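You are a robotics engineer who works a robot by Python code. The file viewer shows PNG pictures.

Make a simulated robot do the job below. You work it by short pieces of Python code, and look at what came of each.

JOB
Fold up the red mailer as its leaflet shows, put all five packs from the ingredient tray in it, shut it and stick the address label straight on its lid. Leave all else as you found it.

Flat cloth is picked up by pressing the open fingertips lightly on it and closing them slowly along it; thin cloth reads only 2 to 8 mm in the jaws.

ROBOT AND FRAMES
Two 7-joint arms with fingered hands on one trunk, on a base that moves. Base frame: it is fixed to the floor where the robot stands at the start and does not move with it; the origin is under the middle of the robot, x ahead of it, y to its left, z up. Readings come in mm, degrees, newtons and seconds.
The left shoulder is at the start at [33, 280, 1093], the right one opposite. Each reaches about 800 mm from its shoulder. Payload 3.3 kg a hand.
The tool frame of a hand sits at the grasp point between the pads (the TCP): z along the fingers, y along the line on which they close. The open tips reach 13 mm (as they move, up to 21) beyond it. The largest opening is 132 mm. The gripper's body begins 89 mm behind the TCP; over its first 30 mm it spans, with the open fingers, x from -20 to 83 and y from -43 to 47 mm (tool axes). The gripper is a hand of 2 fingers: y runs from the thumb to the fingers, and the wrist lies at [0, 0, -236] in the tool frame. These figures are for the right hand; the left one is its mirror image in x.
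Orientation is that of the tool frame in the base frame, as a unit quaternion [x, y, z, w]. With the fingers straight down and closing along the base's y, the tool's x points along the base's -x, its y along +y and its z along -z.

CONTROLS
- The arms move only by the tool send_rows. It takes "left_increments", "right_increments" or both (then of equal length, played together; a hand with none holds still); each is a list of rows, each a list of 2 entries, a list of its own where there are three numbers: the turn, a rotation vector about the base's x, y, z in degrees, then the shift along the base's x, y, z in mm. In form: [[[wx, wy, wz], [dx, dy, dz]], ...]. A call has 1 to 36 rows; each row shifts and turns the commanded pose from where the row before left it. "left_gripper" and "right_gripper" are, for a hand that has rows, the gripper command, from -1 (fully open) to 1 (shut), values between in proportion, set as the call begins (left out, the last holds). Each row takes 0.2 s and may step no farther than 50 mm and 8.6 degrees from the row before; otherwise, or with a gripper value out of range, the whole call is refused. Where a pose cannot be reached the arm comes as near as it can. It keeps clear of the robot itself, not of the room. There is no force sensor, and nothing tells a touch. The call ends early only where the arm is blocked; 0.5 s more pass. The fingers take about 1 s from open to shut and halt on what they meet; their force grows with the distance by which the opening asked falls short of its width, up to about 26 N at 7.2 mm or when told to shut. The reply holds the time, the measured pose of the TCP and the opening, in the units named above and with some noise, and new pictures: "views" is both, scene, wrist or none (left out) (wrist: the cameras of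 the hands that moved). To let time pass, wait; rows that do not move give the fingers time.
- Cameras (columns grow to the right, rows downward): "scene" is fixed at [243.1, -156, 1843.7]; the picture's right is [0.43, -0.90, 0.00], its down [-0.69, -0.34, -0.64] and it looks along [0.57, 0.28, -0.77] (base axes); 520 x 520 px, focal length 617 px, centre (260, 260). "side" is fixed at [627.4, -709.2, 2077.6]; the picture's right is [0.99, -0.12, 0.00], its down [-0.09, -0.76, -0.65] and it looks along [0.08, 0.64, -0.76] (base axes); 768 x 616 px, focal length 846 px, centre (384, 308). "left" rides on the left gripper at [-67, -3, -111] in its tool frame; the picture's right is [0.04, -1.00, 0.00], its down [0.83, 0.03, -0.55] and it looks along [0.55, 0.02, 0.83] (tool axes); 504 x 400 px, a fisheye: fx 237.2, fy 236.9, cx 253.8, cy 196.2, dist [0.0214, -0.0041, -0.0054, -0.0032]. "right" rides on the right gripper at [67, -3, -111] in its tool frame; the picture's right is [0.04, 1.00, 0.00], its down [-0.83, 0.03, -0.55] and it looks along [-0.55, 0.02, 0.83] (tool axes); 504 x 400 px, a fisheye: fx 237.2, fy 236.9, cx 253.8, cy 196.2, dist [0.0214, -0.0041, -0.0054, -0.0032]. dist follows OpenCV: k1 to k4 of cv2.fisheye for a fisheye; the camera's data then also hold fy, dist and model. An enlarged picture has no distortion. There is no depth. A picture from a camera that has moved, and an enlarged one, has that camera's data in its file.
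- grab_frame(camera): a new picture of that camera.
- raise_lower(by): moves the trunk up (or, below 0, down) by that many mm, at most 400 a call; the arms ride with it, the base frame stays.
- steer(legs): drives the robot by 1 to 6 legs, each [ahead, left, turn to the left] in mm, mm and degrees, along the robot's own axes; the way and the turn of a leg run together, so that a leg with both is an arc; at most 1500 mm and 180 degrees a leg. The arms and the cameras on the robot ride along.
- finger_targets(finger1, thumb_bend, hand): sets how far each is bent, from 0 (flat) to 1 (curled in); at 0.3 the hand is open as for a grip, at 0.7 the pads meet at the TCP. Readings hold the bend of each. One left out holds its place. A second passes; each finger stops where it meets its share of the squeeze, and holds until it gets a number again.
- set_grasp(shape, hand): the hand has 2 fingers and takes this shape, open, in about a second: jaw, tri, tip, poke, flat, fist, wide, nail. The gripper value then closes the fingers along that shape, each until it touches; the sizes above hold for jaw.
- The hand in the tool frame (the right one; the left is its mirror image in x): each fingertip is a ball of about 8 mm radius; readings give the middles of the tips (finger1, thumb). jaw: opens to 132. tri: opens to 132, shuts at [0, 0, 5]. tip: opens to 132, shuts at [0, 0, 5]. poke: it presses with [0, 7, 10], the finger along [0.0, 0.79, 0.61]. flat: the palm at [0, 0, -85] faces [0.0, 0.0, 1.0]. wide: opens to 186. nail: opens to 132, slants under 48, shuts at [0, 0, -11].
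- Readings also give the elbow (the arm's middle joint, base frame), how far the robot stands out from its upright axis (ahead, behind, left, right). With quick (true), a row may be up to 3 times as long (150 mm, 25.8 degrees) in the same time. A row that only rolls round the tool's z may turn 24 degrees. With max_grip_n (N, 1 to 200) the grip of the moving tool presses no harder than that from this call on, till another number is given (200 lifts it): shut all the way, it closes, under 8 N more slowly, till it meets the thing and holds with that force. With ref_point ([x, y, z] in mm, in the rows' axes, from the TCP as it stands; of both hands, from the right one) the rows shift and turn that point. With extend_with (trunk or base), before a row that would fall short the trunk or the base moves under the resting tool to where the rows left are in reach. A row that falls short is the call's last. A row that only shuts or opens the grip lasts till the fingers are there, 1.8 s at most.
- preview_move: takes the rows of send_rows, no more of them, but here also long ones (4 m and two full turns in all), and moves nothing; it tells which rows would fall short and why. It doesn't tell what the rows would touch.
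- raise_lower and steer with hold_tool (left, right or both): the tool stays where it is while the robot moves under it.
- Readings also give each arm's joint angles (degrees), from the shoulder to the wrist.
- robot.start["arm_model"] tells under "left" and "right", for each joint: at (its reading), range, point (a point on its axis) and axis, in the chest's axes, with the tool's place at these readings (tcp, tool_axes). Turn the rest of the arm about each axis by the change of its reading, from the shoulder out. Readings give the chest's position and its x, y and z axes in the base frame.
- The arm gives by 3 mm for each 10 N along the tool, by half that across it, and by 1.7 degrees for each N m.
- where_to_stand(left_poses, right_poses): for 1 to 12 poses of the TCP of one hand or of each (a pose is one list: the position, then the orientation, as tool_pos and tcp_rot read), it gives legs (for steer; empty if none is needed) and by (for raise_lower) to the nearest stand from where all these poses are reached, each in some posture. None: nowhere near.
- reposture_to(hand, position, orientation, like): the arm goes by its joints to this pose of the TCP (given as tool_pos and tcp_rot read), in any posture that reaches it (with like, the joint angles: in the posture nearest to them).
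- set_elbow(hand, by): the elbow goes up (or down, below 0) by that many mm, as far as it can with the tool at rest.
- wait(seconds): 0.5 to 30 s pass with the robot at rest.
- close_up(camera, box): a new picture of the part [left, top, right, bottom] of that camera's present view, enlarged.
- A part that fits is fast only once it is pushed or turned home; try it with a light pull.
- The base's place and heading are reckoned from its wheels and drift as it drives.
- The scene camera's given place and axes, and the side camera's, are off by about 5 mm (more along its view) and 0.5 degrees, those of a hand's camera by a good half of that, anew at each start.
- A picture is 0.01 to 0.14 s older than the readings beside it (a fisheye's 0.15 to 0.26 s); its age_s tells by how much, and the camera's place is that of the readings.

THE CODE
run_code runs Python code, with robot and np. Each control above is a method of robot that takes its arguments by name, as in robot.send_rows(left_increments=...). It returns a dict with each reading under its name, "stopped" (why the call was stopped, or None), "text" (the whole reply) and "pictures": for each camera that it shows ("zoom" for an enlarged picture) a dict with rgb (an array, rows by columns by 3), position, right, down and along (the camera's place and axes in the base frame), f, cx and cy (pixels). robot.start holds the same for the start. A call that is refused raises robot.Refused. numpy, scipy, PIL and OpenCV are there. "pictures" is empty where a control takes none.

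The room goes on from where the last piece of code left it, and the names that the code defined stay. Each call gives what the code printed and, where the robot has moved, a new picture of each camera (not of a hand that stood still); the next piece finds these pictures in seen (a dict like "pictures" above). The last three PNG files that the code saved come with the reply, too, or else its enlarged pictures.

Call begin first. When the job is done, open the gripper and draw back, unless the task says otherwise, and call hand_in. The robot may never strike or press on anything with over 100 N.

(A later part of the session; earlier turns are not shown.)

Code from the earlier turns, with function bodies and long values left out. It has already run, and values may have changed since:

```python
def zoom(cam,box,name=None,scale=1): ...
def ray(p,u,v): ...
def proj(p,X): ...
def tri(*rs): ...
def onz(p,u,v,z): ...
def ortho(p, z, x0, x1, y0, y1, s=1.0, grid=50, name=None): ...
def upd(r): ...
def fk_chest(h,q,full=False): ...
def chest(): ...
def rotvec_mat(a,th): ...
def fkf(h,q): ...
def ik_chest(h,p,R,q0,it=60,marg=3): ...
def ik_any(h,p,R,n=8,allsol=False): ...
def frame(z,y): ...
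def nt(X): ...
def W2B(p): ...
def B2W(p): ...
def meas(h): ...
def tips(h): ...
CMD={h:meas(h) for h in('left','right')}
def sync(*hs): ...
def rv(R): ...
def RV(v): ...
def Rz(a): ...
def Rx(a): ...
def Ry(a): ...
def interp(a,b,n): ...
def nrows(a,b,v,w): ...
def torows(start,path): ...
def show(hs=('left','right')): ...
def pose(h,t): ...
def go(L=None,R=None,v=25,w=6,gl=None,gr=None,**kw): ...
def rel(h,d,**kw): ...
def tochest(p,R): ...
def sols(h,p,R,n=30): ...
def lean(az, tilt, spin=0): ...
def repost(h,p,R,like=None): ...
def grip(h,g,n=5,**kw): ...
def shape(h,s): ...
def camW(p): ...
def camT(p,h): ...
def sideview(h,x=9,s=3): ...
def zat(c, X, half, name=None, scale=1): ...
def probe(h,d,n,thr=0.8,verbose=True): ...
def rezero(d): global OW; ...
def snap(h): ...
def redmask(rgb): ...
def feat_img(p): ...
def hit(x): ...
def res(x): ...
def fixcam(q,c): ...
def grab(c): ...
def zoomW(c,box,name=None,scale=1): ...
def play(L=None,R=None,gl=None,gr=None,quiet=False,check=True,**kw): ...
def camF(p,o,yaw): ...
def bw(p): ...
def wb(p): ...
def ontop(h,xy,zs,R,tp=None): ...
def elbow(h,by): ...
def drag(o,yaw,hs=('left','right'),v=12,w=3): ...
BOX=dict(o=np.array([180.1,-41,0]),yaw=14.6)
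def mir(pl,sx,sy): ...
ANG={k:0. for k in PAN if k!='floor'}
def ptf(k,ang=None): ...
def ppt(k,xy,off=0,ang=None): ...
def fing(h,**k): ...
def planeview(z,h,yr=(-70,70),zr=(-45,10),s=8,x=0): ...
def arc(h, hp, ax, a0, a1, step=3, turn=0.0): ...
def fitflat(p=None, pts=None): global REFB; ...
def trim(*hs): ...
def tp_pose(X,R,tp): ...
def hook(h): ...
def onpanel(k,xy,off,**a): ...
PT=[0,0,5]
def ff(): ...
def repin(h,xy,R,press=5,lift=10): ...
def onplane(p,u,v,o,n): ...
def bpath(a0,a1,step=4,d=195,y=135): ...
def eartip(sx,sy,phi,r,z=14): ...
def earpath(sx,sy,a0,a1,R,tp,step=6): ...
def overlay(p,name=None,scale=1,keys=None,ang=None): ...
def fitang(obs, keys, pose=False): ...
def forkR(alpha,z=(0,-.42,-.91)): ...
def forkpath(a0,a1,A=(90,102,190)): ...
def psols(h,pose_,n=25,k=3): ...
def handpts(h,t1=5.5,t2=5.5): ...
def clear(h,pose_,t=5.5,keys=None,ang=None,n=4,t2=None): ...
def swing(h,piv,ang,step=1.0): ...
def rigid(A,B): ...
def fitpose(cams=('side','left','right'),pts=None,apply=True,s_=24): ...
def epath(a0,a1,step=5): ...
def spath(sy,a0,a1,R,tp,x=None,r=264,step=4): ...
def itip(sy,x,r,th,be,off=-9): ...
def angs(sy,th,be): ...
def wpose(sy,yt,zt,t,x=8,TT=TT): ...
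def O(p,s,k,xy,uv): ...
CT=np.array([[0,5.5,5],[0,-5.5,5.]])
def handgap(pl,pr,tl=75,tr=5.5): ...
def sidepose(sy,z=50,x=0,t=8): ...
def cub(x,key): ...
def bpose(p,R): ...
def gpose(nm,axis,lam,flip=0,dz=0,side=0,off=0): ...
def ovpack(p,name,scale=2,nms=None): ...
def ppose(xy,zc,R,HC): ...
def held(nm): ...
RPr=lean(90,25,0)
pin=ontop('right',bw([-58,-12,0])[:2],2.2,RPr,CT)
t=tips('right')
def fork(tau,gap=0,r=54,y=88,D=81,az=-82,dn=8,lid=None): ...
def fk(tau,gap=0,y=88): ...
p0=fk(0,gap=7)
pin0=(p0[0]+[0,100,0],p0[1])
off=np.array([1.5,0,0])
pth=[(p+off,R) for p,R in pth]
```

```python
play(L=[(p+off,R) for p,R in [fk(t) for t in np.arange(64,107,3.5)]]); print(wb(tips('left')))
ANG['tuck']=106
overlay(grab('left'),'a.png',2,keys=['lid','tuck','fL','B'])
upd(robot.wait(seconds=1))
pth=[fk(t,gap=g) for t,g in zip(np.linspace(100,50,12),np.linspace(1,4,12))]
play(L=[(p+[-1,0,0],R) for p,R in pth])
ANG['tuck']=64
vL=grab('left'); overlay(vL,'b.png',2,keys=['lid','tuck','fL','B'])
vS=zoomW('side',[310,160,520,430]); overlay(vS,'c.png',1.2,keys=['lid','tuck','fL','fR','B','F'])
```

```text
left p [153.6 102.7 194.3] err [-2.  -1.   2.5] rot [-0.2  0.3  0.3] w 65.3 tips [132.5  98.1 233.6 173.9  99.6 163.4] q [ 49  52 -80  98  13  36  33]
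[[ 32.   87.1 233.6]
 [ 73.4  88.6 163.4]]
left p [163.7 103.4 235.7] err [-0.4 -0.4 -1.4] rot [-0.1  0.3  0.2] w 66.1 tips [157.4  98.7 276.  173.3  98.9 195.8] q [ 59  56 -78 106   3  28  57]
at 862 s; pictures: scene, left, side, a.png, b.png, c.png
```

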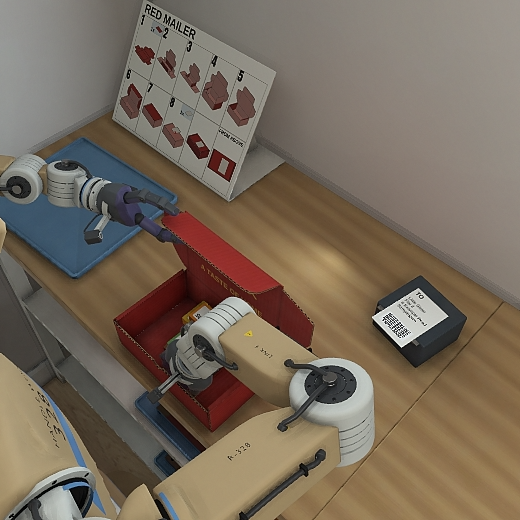

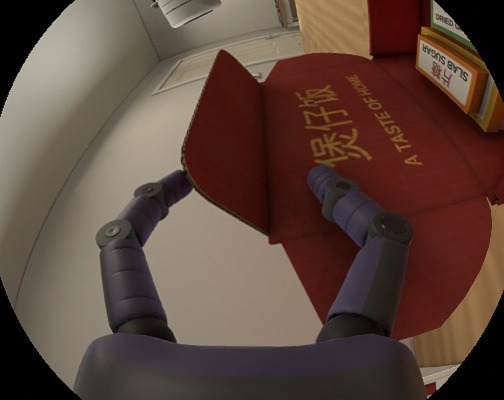

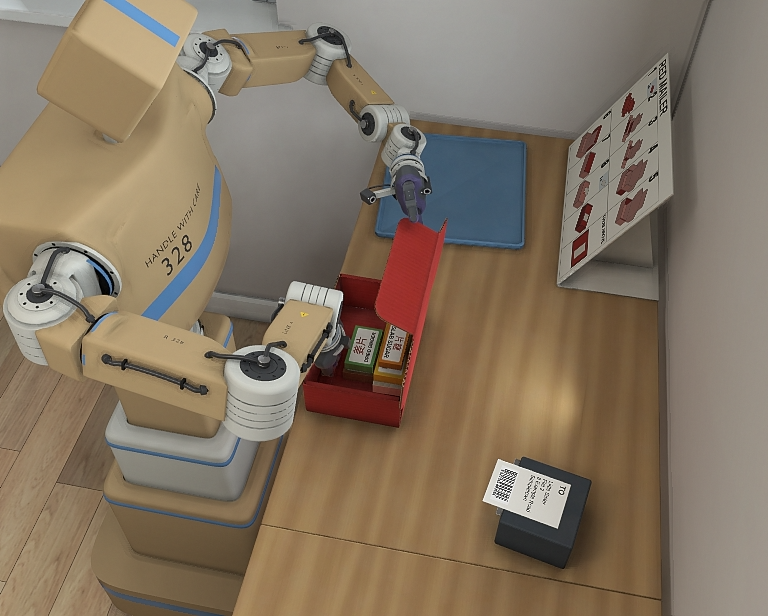

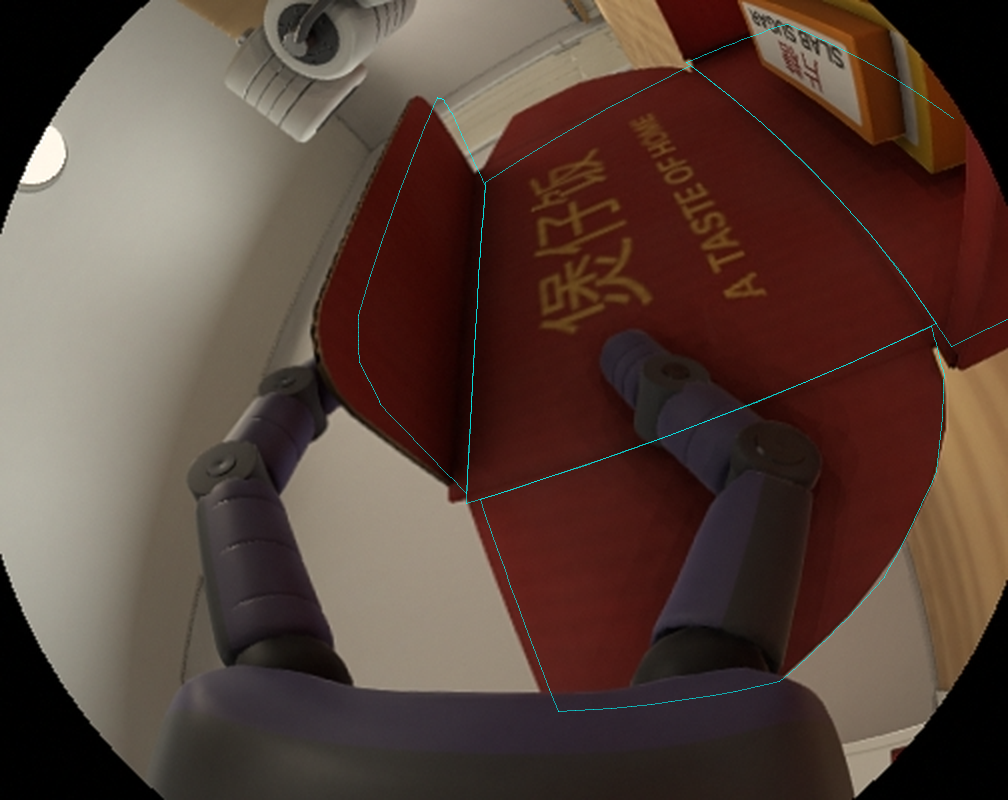

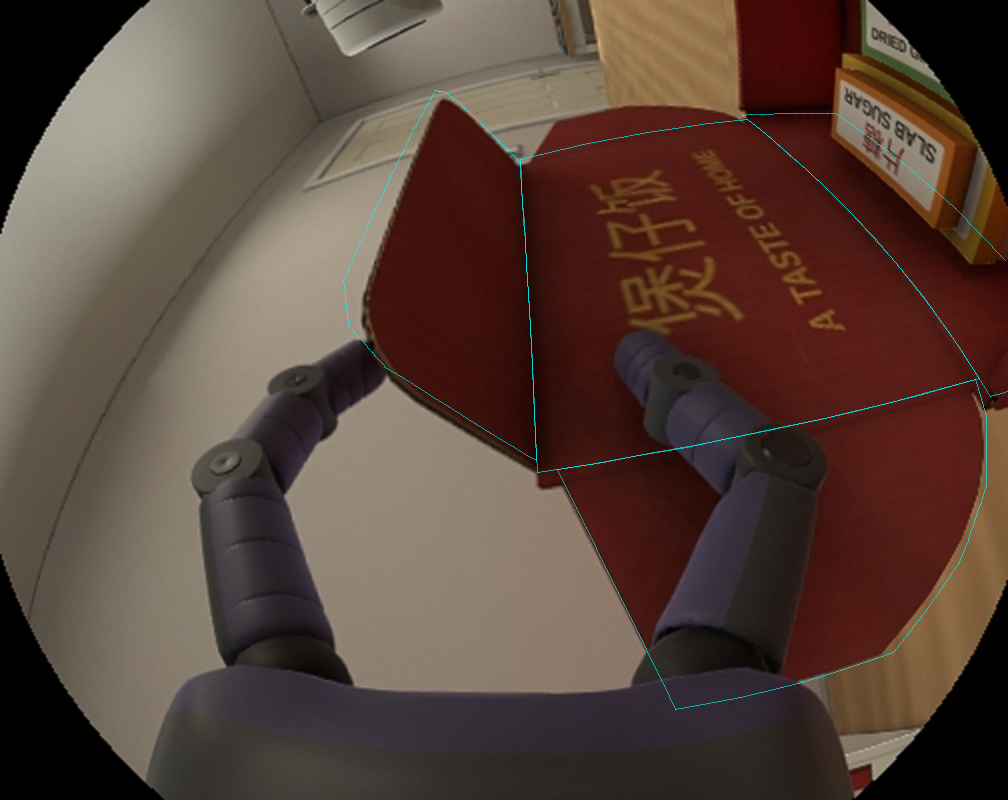

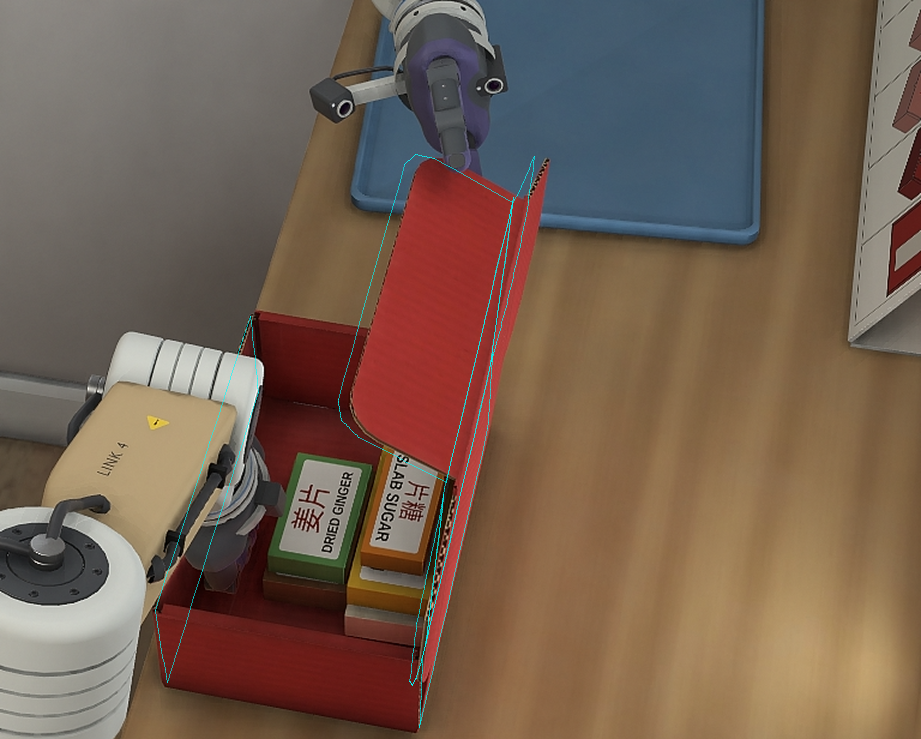

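```python
ANG.update(lid=-4.5,tuck=66)
go(L=CMD['left'][0]+[-8,115,0],v=20,quiet=True)
def flp(sy,a,r=55,gap=0,s=228,lid=None):
    k='fL' if sy>0 else 'fR'; kw={k:a}
    if lid is not None: kw['lid']=lid
    X=onpanel(k,(s,sy*(113+r)),-9.5-gap,**kw); az=np.interp(a,[0,30,110],[92,88,72])
    R=Rz(BOX['yaw'])@(lean(-az,74,270-az) if sy>0 else lean(az,74,az-90))
    return tp_pose(X,R,PT)
for a in (-4,30,60,90,120): print(a,clear('left',flp(1,a),ang=dict(ANG,fL=a)),handgap(flp(1,a),meas('right'),5.5))
p0=flp(1,-4,gap=8)
go(L=(p0[0]+[0,50,0],p0[1]),gl=1,v=20)
go(L=p0,v=10); print(wb(tips('left')))
overlay(grab('left'),'a.png',2,keys=['lid','tuck','fL','B'])
```

```text
-4 [(-3.5, 'fL', 'f11'), (45.2, 'lid', 'f1tip'), (70.2, 'sL', 'th0'), (71.3, 'pL', 'th0')] (218, 'thtip', 'f11')
30 [(-0.9, 'fL', 'f10'), (45.5, 'lid', 'f1tip'), (68.9, 'pL', 'th0'), (68.9, 'sL', 'th0')] (198, 'thtip', 'f11')
60 [(-0.9, 'fL', 'f1tip'), (46.1, 'lid', 'f1tip'), (61.5, 'pL', 'th0'), (61.5, 'sL', 'th0')] (173, 'thtip', 'f11')
90 [(-1.0, 'fL', 'f1tip'), (46.7, 'lid', 'f1tip'), (50.7, 'pL', 'th0'), (50.7, 'sL', 'th0')] (149, 'th0', 'f11')
120 [(-0.8, 'fL', 'f1tip'), (41.3, 'pL', 'th1'), (41.3, 'sL', 'th1'), (43.0, 'iL', 'th1')] (129, 'thtip', 'palm')
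left p [208.8 233.3 147.5] err [-0.   0.8 -0.8] rot [-0.1  0.2  0.2] w 23.6 tips [208.5 223.  165.5 209.3 233.6 127.7] q [  82   43 -105   52  -23   78   48]
left p [208.7 181.2 147.2] err [-0.2 -1.2 -1.1] rot [0.1 0.3 0.2] w 0.0 tips [208.3 174.7 152.3 208.6 178.4 143.5] q [ 80  42 -99  60 -25  67  50]
[[107.8 163.7 152.3]
 [108.1 167.4 143.5]]
at 867 s; pictures: scene, left, side, a.png
```

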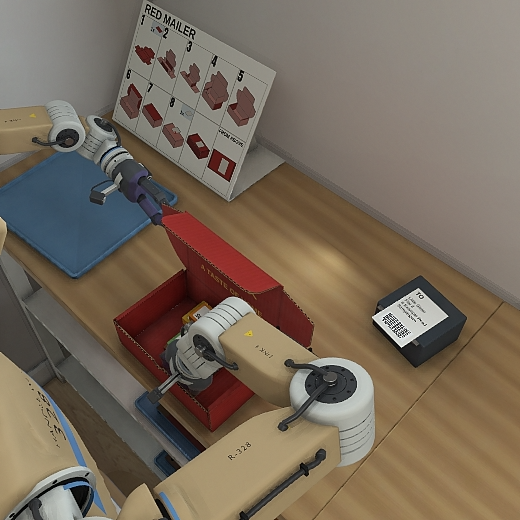

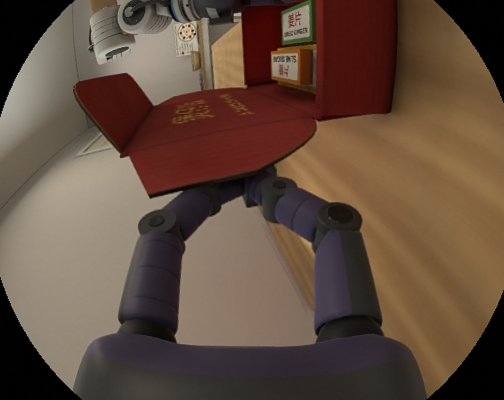

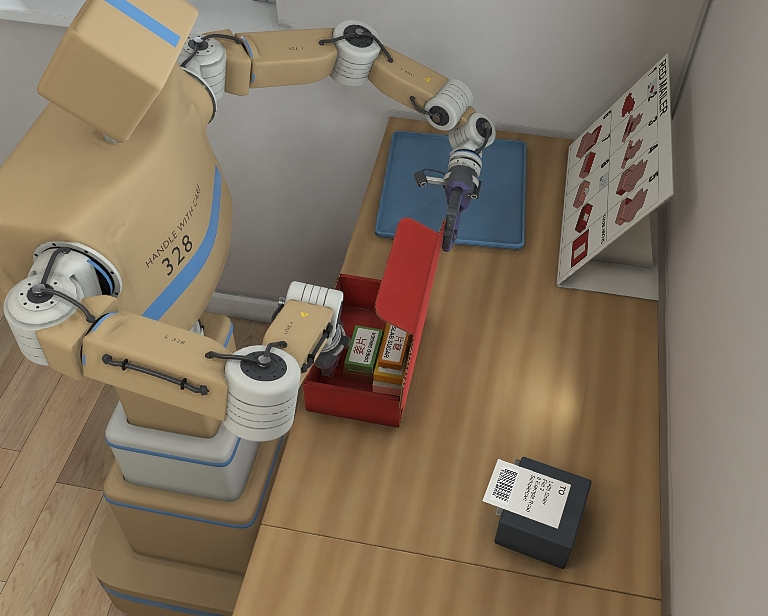

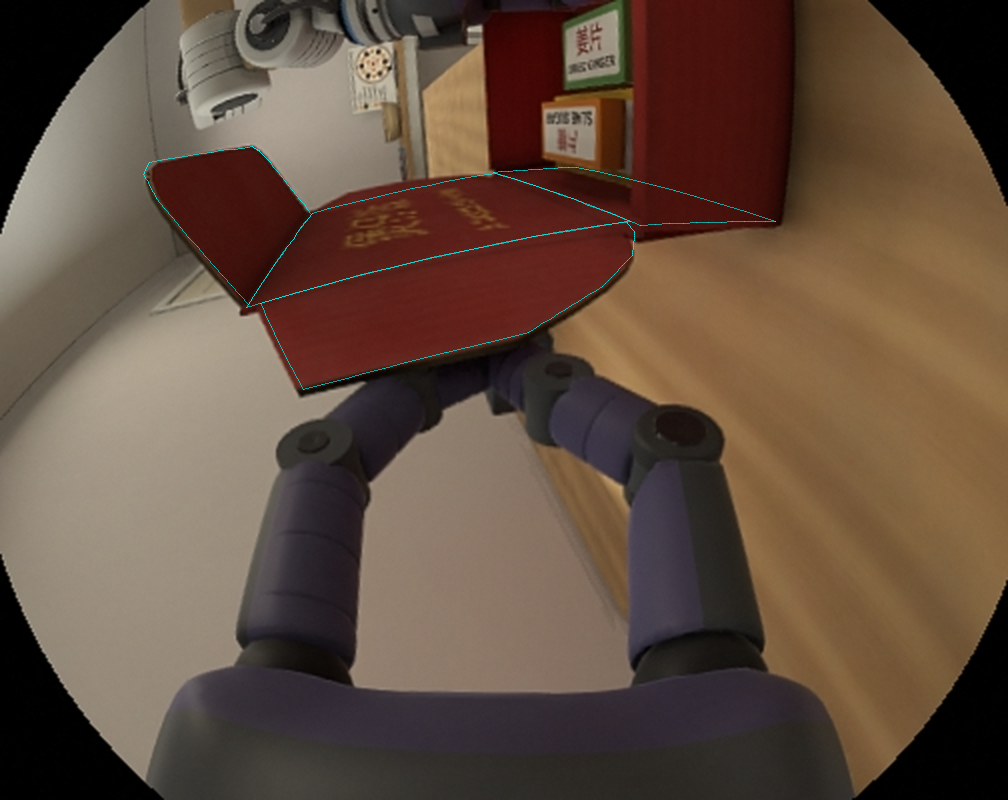

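```python
play(L=[flp(1,-4,gap=3)]+[flp(1,a) for a in np.arange(-2,61,4)]); print(wb(tips('left')))
ANG['fL']=58
overlay(grab('left'),'a.png',2,keys=['lid','tuck','fL','B'])
overlay(zoomW('side',[310,160,520,430]),'b.png',1.2,keys=['lid','tuck','fL','fR','B','F'])
```

```text
left p [144.9 167.7 152.3] err [-0.5  1.8 -1.5] rot [-0.2  0.3  0.4] w 0.0 tips [145.6 161.2 157.4 145.3 165.  148.6] q [ 71  61 -90  97 -16  40  59]
[[ 45.1 150.2 157.4]
 [ 44.8 154.  148.6]]
at 870 s; pictures: scene, left, side, a.png, b.png
```

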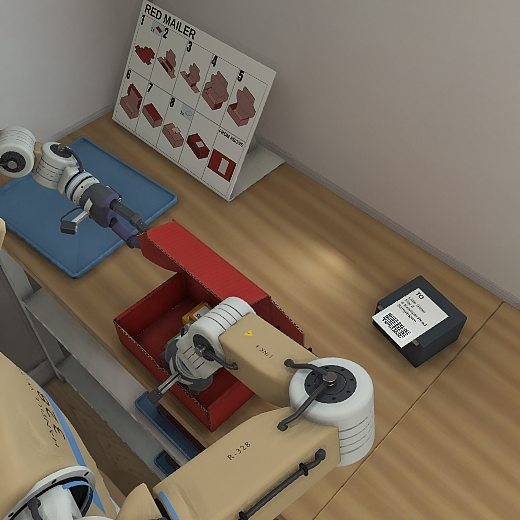

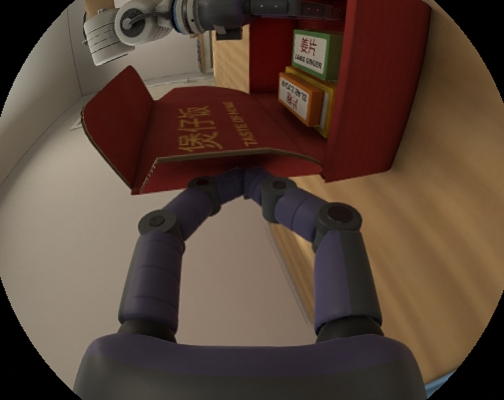

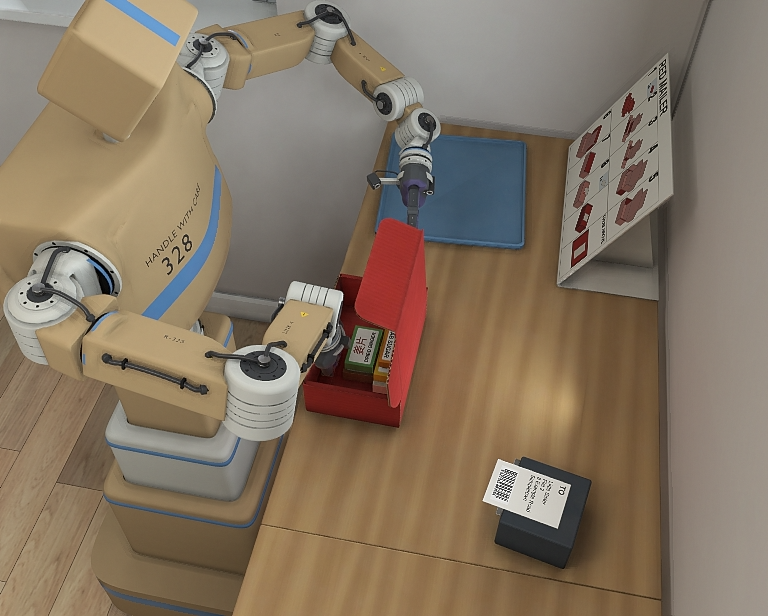

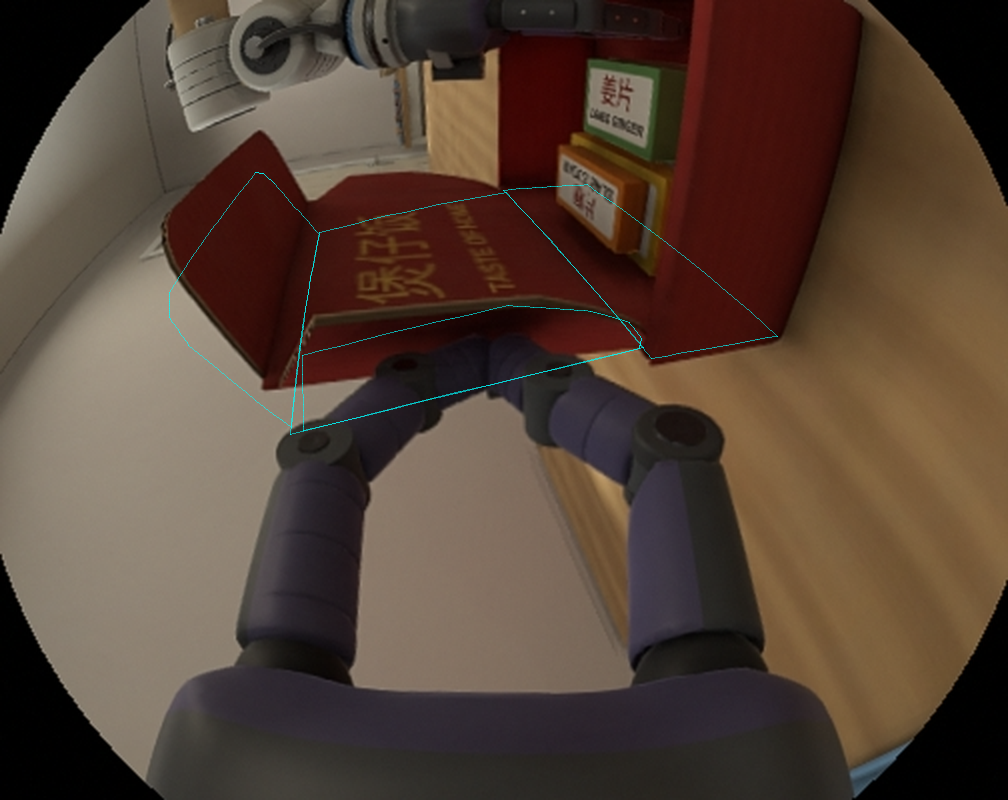

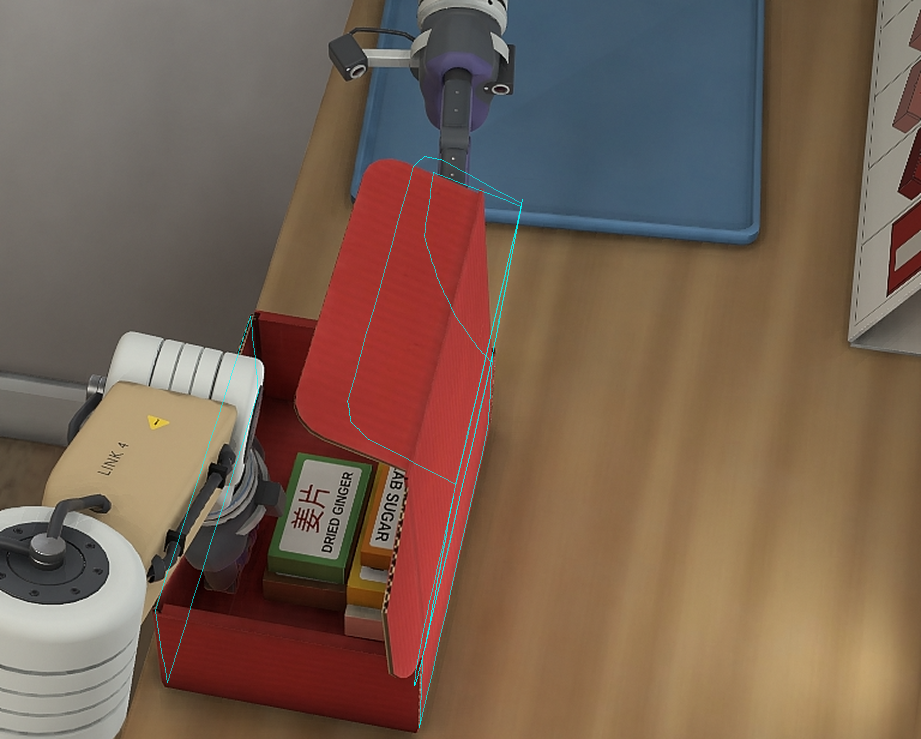

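```python
play(L=[flp(1,a,lid=np.interp(a,[60,90],[-4.5,-1])) for a in np.arange(63,114,4)]); print(wb(tips('left')))
ANG.update(fL=111,lid=0)
overlay(grab('left'),'a.png',2,keys=['lid','tuck','fL','B'])
upd(robot.wait(seconds=1))
play(L=[flp(1,a,lid=-1) for a in np.arange(106,59,-5)])
ANG.update(fL=80)
vL=grab('left'); overlay(vL,'b.png',2,keys=['lid','tuck','fL','B'])
vC=zoomW('scene',[110,190,310,390]); overlay(vC,'c.png',1.8,keys=['lid','tuck','fL','fR','B','F'])
```

```text
left p [124.9 119.5 152.4] err [-2.   1.7  0.5] rot [0.1 0.5 0.2] w 0.0 tips [126.8 113.2 157.5 125.7 116.8 148.7] q [ 64  63 -88 115  -8  14  64]
[[ 26.3 102.2 157.5]
 [ 25.2 105.8 148.7]]
left p [138.4 163.3 151. ] err [-0.5 -0.5 -0.6] rot [ 0.  -0.1  0.2] w 0.0 tips [139.1 156.8 156.1 138.8 160.5 147.3] q [ 70  62 -90 100 -15  38  59]
at 877 s; pictures: scene, left, side, a.png, b.png, c.png
```

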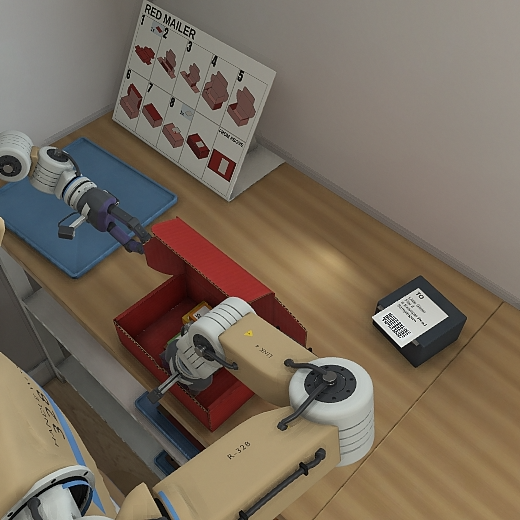

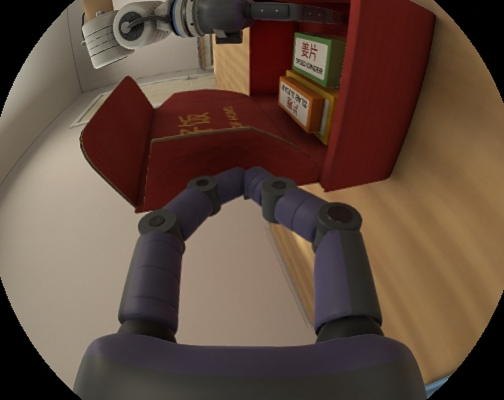

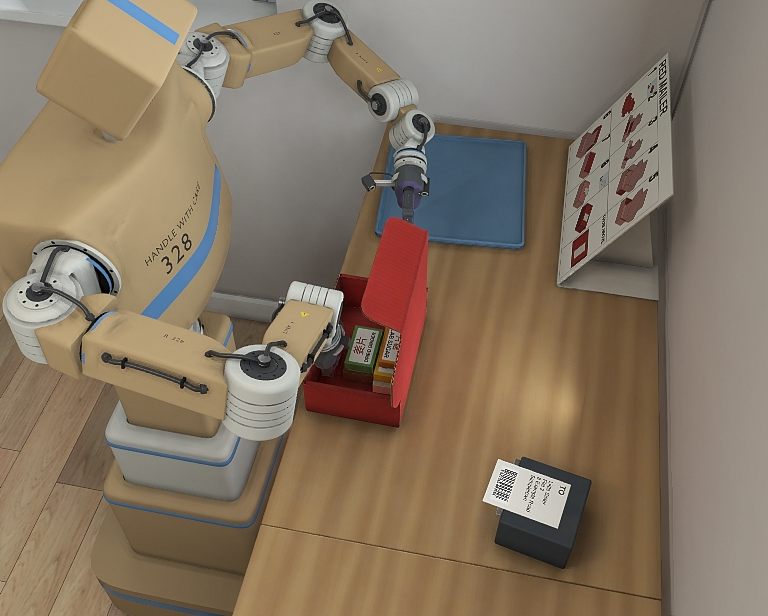

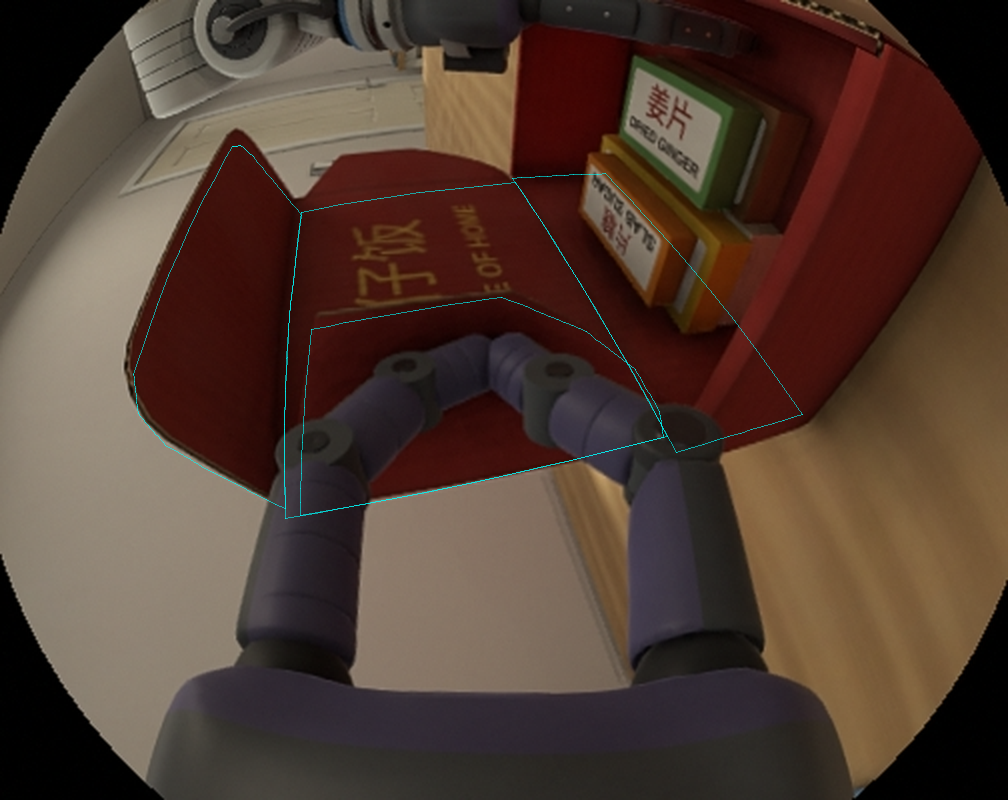

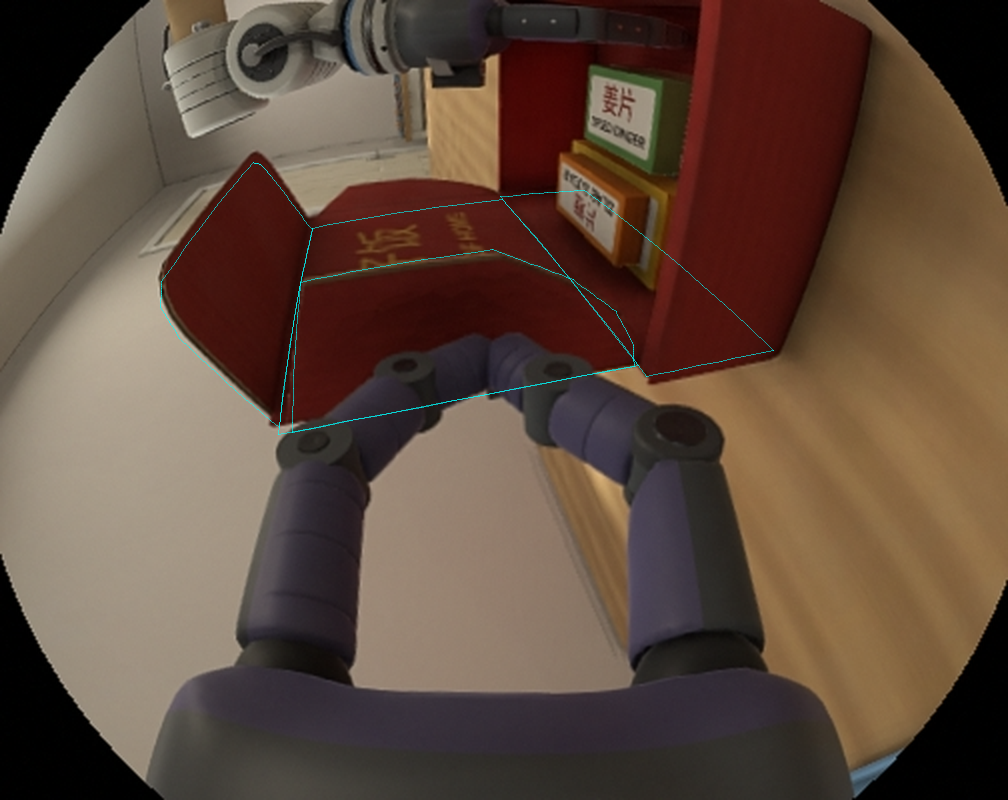

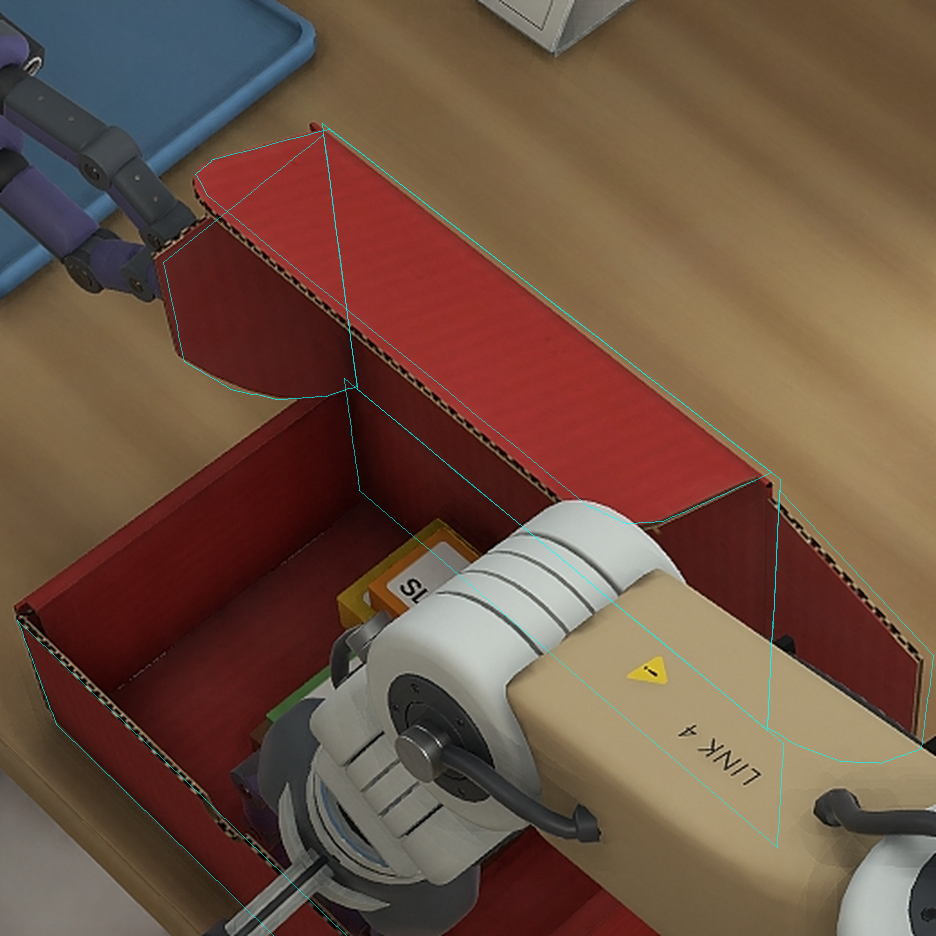

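```python
ANG.update(lid=1.5,fL=79,tuck=66)
go(L=CMD['left'][0]+[-30,60,0],R=CMD['right'][0]+[0,-5,60],v=15,quiet=True)
go(R=(np.array([45,-60,135.]),RPr),quiet=True)
go(R=(np.array([100,-260,150.]),lean(90,40,0)),v=25,quiet=True)
RPl=lean(-90,25,180)
go(L=(np.array([60,170,140.]),lean(-90,35,180)),quiet=True)
go(L=(np.array([45,75,135.]),RPl),quiet=True)
pin=ontop('left',bw([-58,12,0])[:2],2.2,RPl,CT); print(clear('left',pin))
go(L=(pin[0]+[0,0,70],RPl),v=20,quiet=True)
go(L=(pin[0]+[0,0,10],RPl),v=12); print(wb(tips('left')))
t=tips('left'); go(L=CMD['left'][0]+[0,0,10.4-t[:,2].min()-7.5],v=4); print(wb(tips('left')))
p0=flp(-1,0,gap=8)
go(R=(p0[0]+[0,-60,0],p0[1]),v=20)
overlay(grab('right'),'a.png',2,keys=['lid','tuck','fR','B'])
```

```text
[(0.3, 'floor', 'thtip'), (12.3, 'F', 'th0'), (24.0, 'tuck', 'wrist'), (24.5, 'fL', 'wrist')]
left p [39.6 19.3 24.9] err [-2.9 -0.8 -2.4] rot [ 0.3  0.  -0.1] w 0.0 tips [39.4 11.2 23.2 39.6 20.3 20.4] q [  84   18 -100  109  -56  -10   86]
[[-61.1   0.2  23.2]
 [-60.9   9.3  20.4]]
left p [40.1 20.6 13.6] err [-2.4  0.5  3.8] rot [-0.1 -0.2 -0. ] w 0.0 tips [39.9 11.4 12.  40.2 20.7 10.7] q [  82   18 -100  107  -54  -10   84]
[[-60.6   0.4  12. ]
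 [-60.3   9.7  10.7]]
right p [ 195.4 -220.2  150.7] err [-2.2  1.6 -0.1] rot [ 0.2  0.2 -0.1] w 0.0 tips [ 195.6 -213.2  155.9  194.8 -217.1  148.6] q [ 80  45 -98  56 -36  73  38]
at 892 s; pictures: scene, right, left, side, a.png
```

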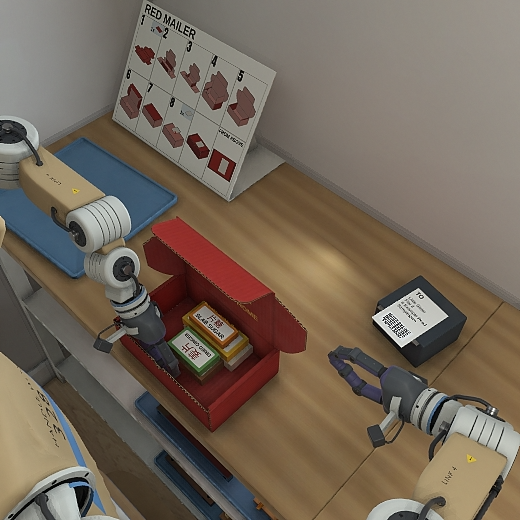

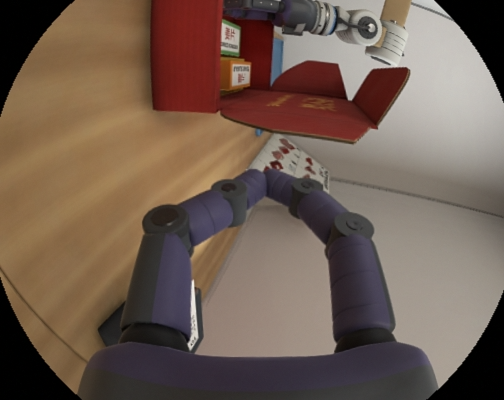

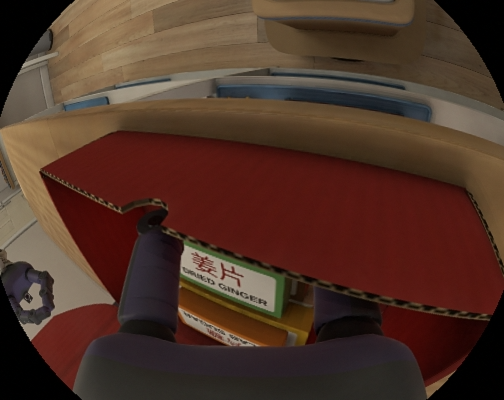

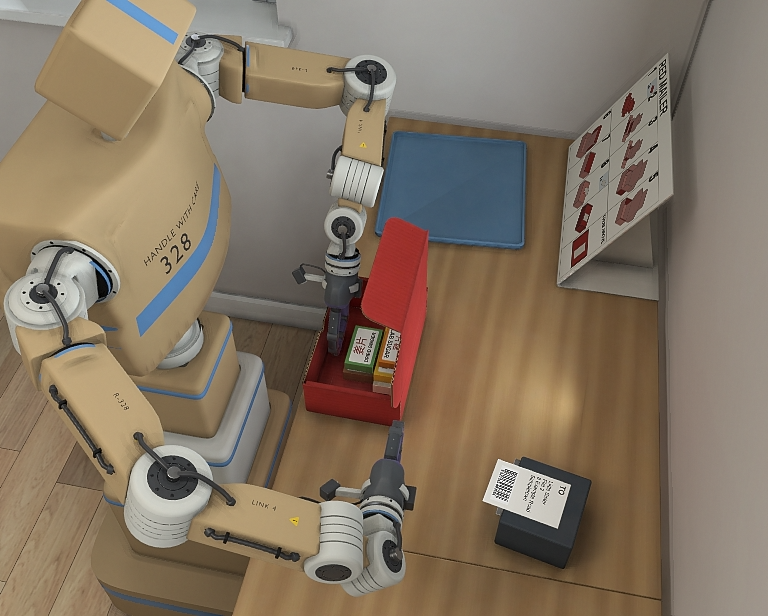

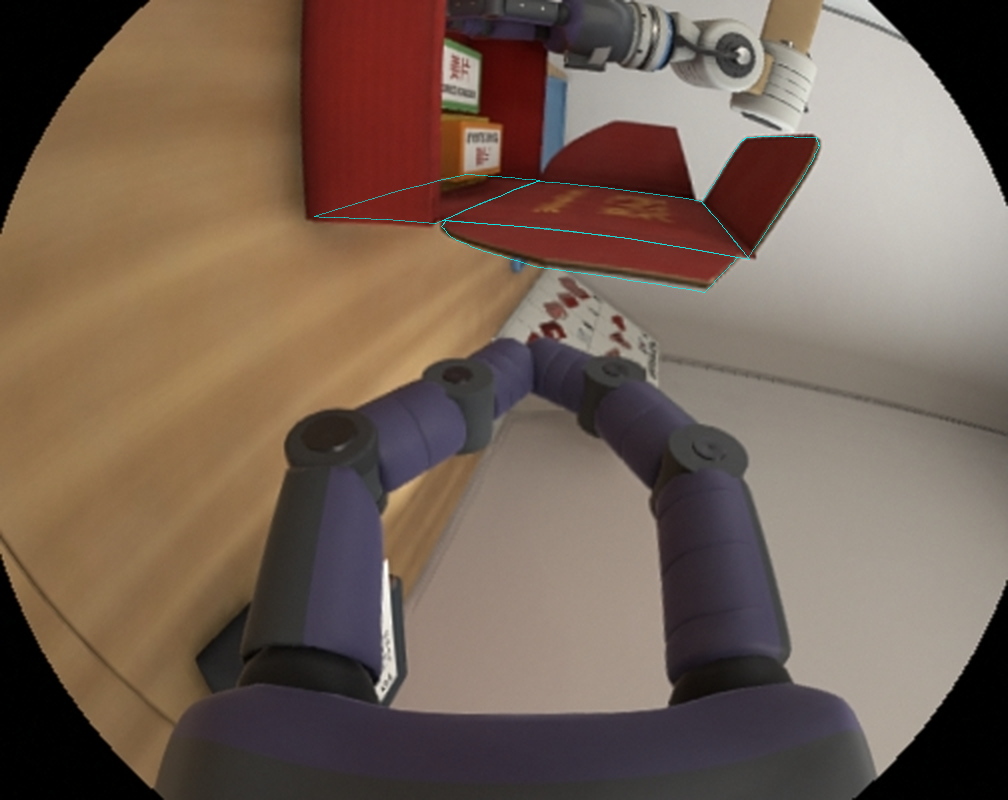

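```python
rel('left',[1,0,-1.5])
go(R=p0,v=12,quiet=True)
play(R=[flp(-1,0,gap=3)]+[flp(-1,a) for a in np.arange(0,61,4)]); print(wb(tips('right')))
ANG.update(fR=54,lid=10)
overlay(grab('right'),'a.png',2,keys=['lid','tuck','fR','fL','B'])
overlay(zoomW('side',[310,190,520,460]),'b.png',1.2,keys=['lid','tuck','fL','fR','B','F'])
```

```text
left p [41.5 19.6 11.7] err [-2.  -0.5  3.4] rot [-0.1 -0.1 -0.1] w 0.0 tips [41.3 10.4 10.1 41.6 19.7  8.8] q [  82   18 -100  107  -54  -10   84]
right p [ 136.8 -142.6  148.9] err [ 0.5 -0.1 -0.8] rot [-0.2  0.2 -0.4] w 0.0 tips [ 138.3 -135.7  154.   136.8 -139.5  146.7] q [ 59  60 -73 100 -26  34  55]
[[  37.8 -146.7  154. ]
 [  36.3 -150.5  146.7]]
at 898 s; pictures: scene, right, side, a.png, b.png
```

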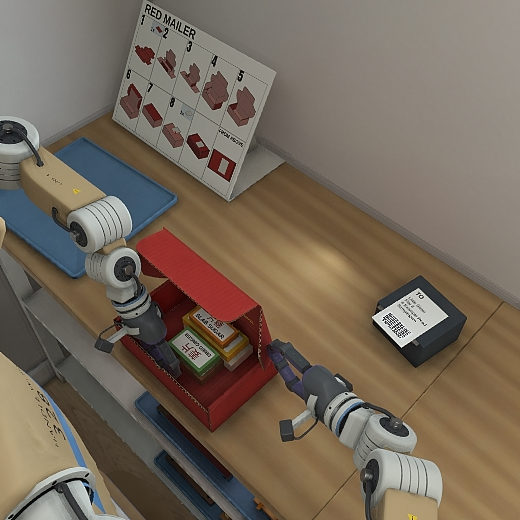

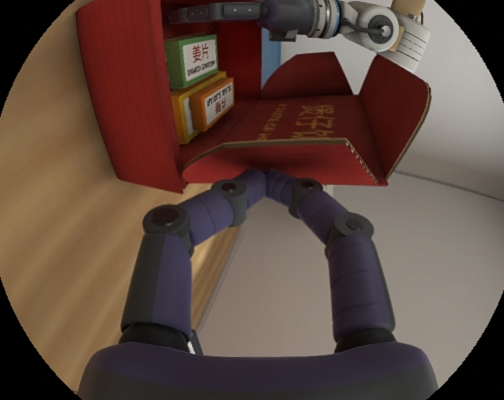

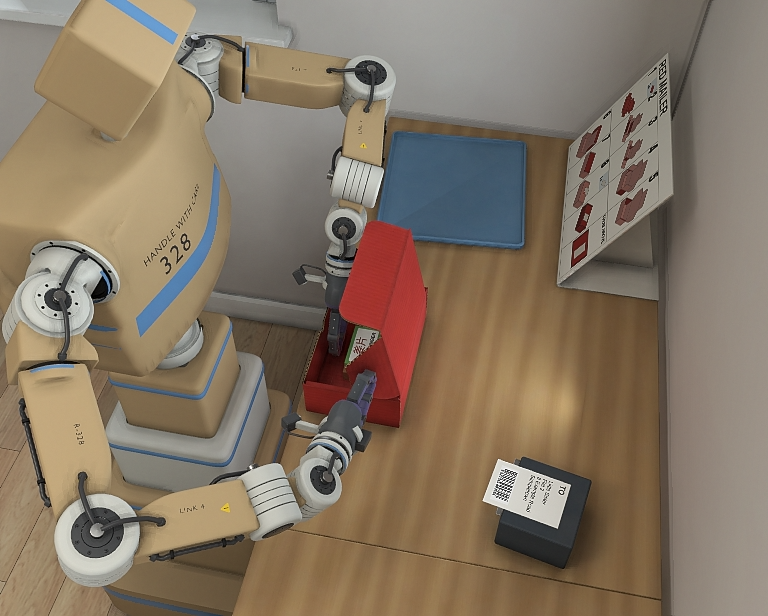

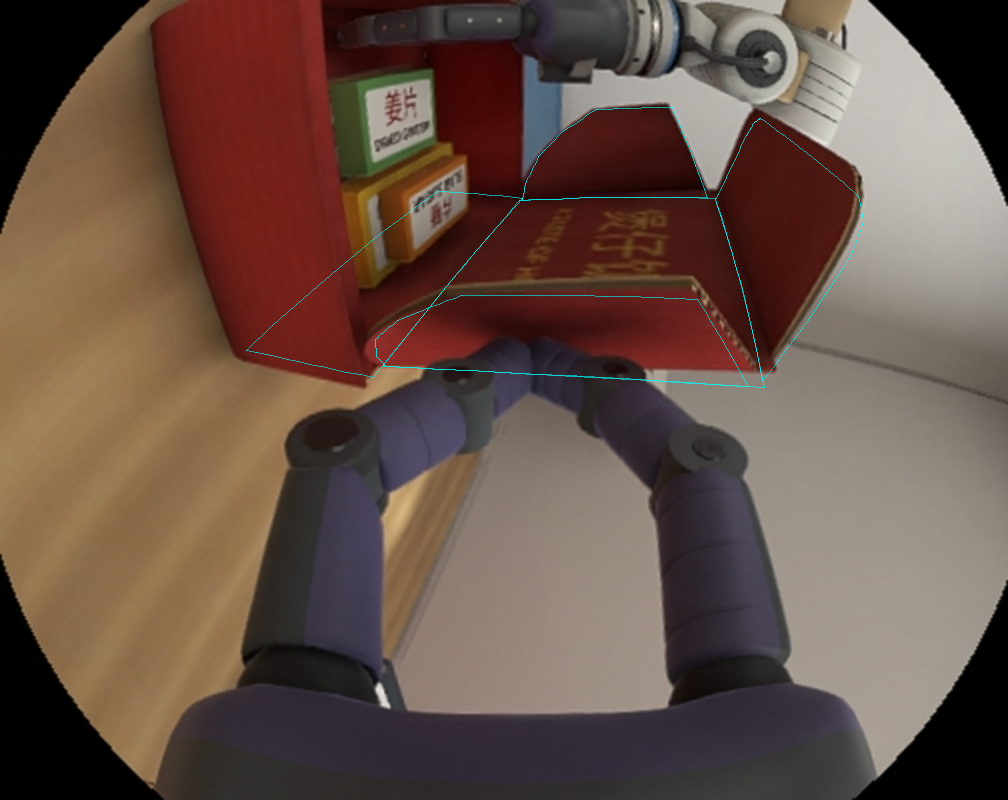

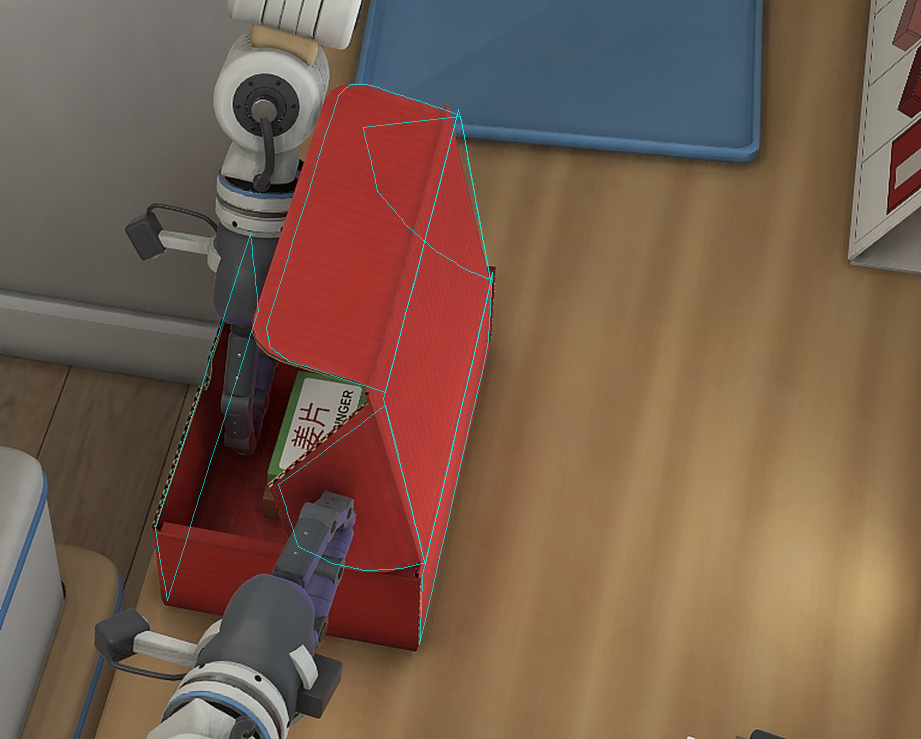

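```python
play(R=[flp(-1,a,lid=np.interp(a,[60,90],[1.5,4])) for a in np.arange(63,120,4)]); print(wb(tips('right')))
ANG.update(fR=118,lid=7)
overlay(grab('right'),'a.png',2,keys=['lid','tuck','fR','fL','B'])
upd(robot.wait(seconds=1))
play(R=[flp(-1,a,lid=4) for a in np.arange(112,62,-5)])
ANG.update(fR=86)
vR=grab('right'); overlay(vR,'b.png',2,keys=['lid','tuck','fR','fL','B'])
vC=zoomW('scene',[110,200,310,400]); overlay(vC,'c.png',1.8,keys=['lid','tuck','fL','fR','B','F'])
```

```text
right p [123.6 -89.6 147.2] err [ 0.9 -1.4  0.1] rot [-0.2  0.4  0. ] w 0.0 tips [126.2 -83.  152.3 124.1 -86.5 145. ] q [ 52  58 -74 115 -16  10  60]
[[ 25.7 -94.  152.3]
 [ 23.6 -97.5 145. ]]
right p [ 130.  -135.7  146.9] err [ 0.9  1.3 -0.6] rot [-0.2  0.4 -0.3] w 0.0 tips [ 131.6 -128.8  152.   130.  -132.5  144.7] q [ 57  60 -73 104 -23  30  56]
at 905 s; pictures: scene, right, side, a.png, b.png, c.png
```

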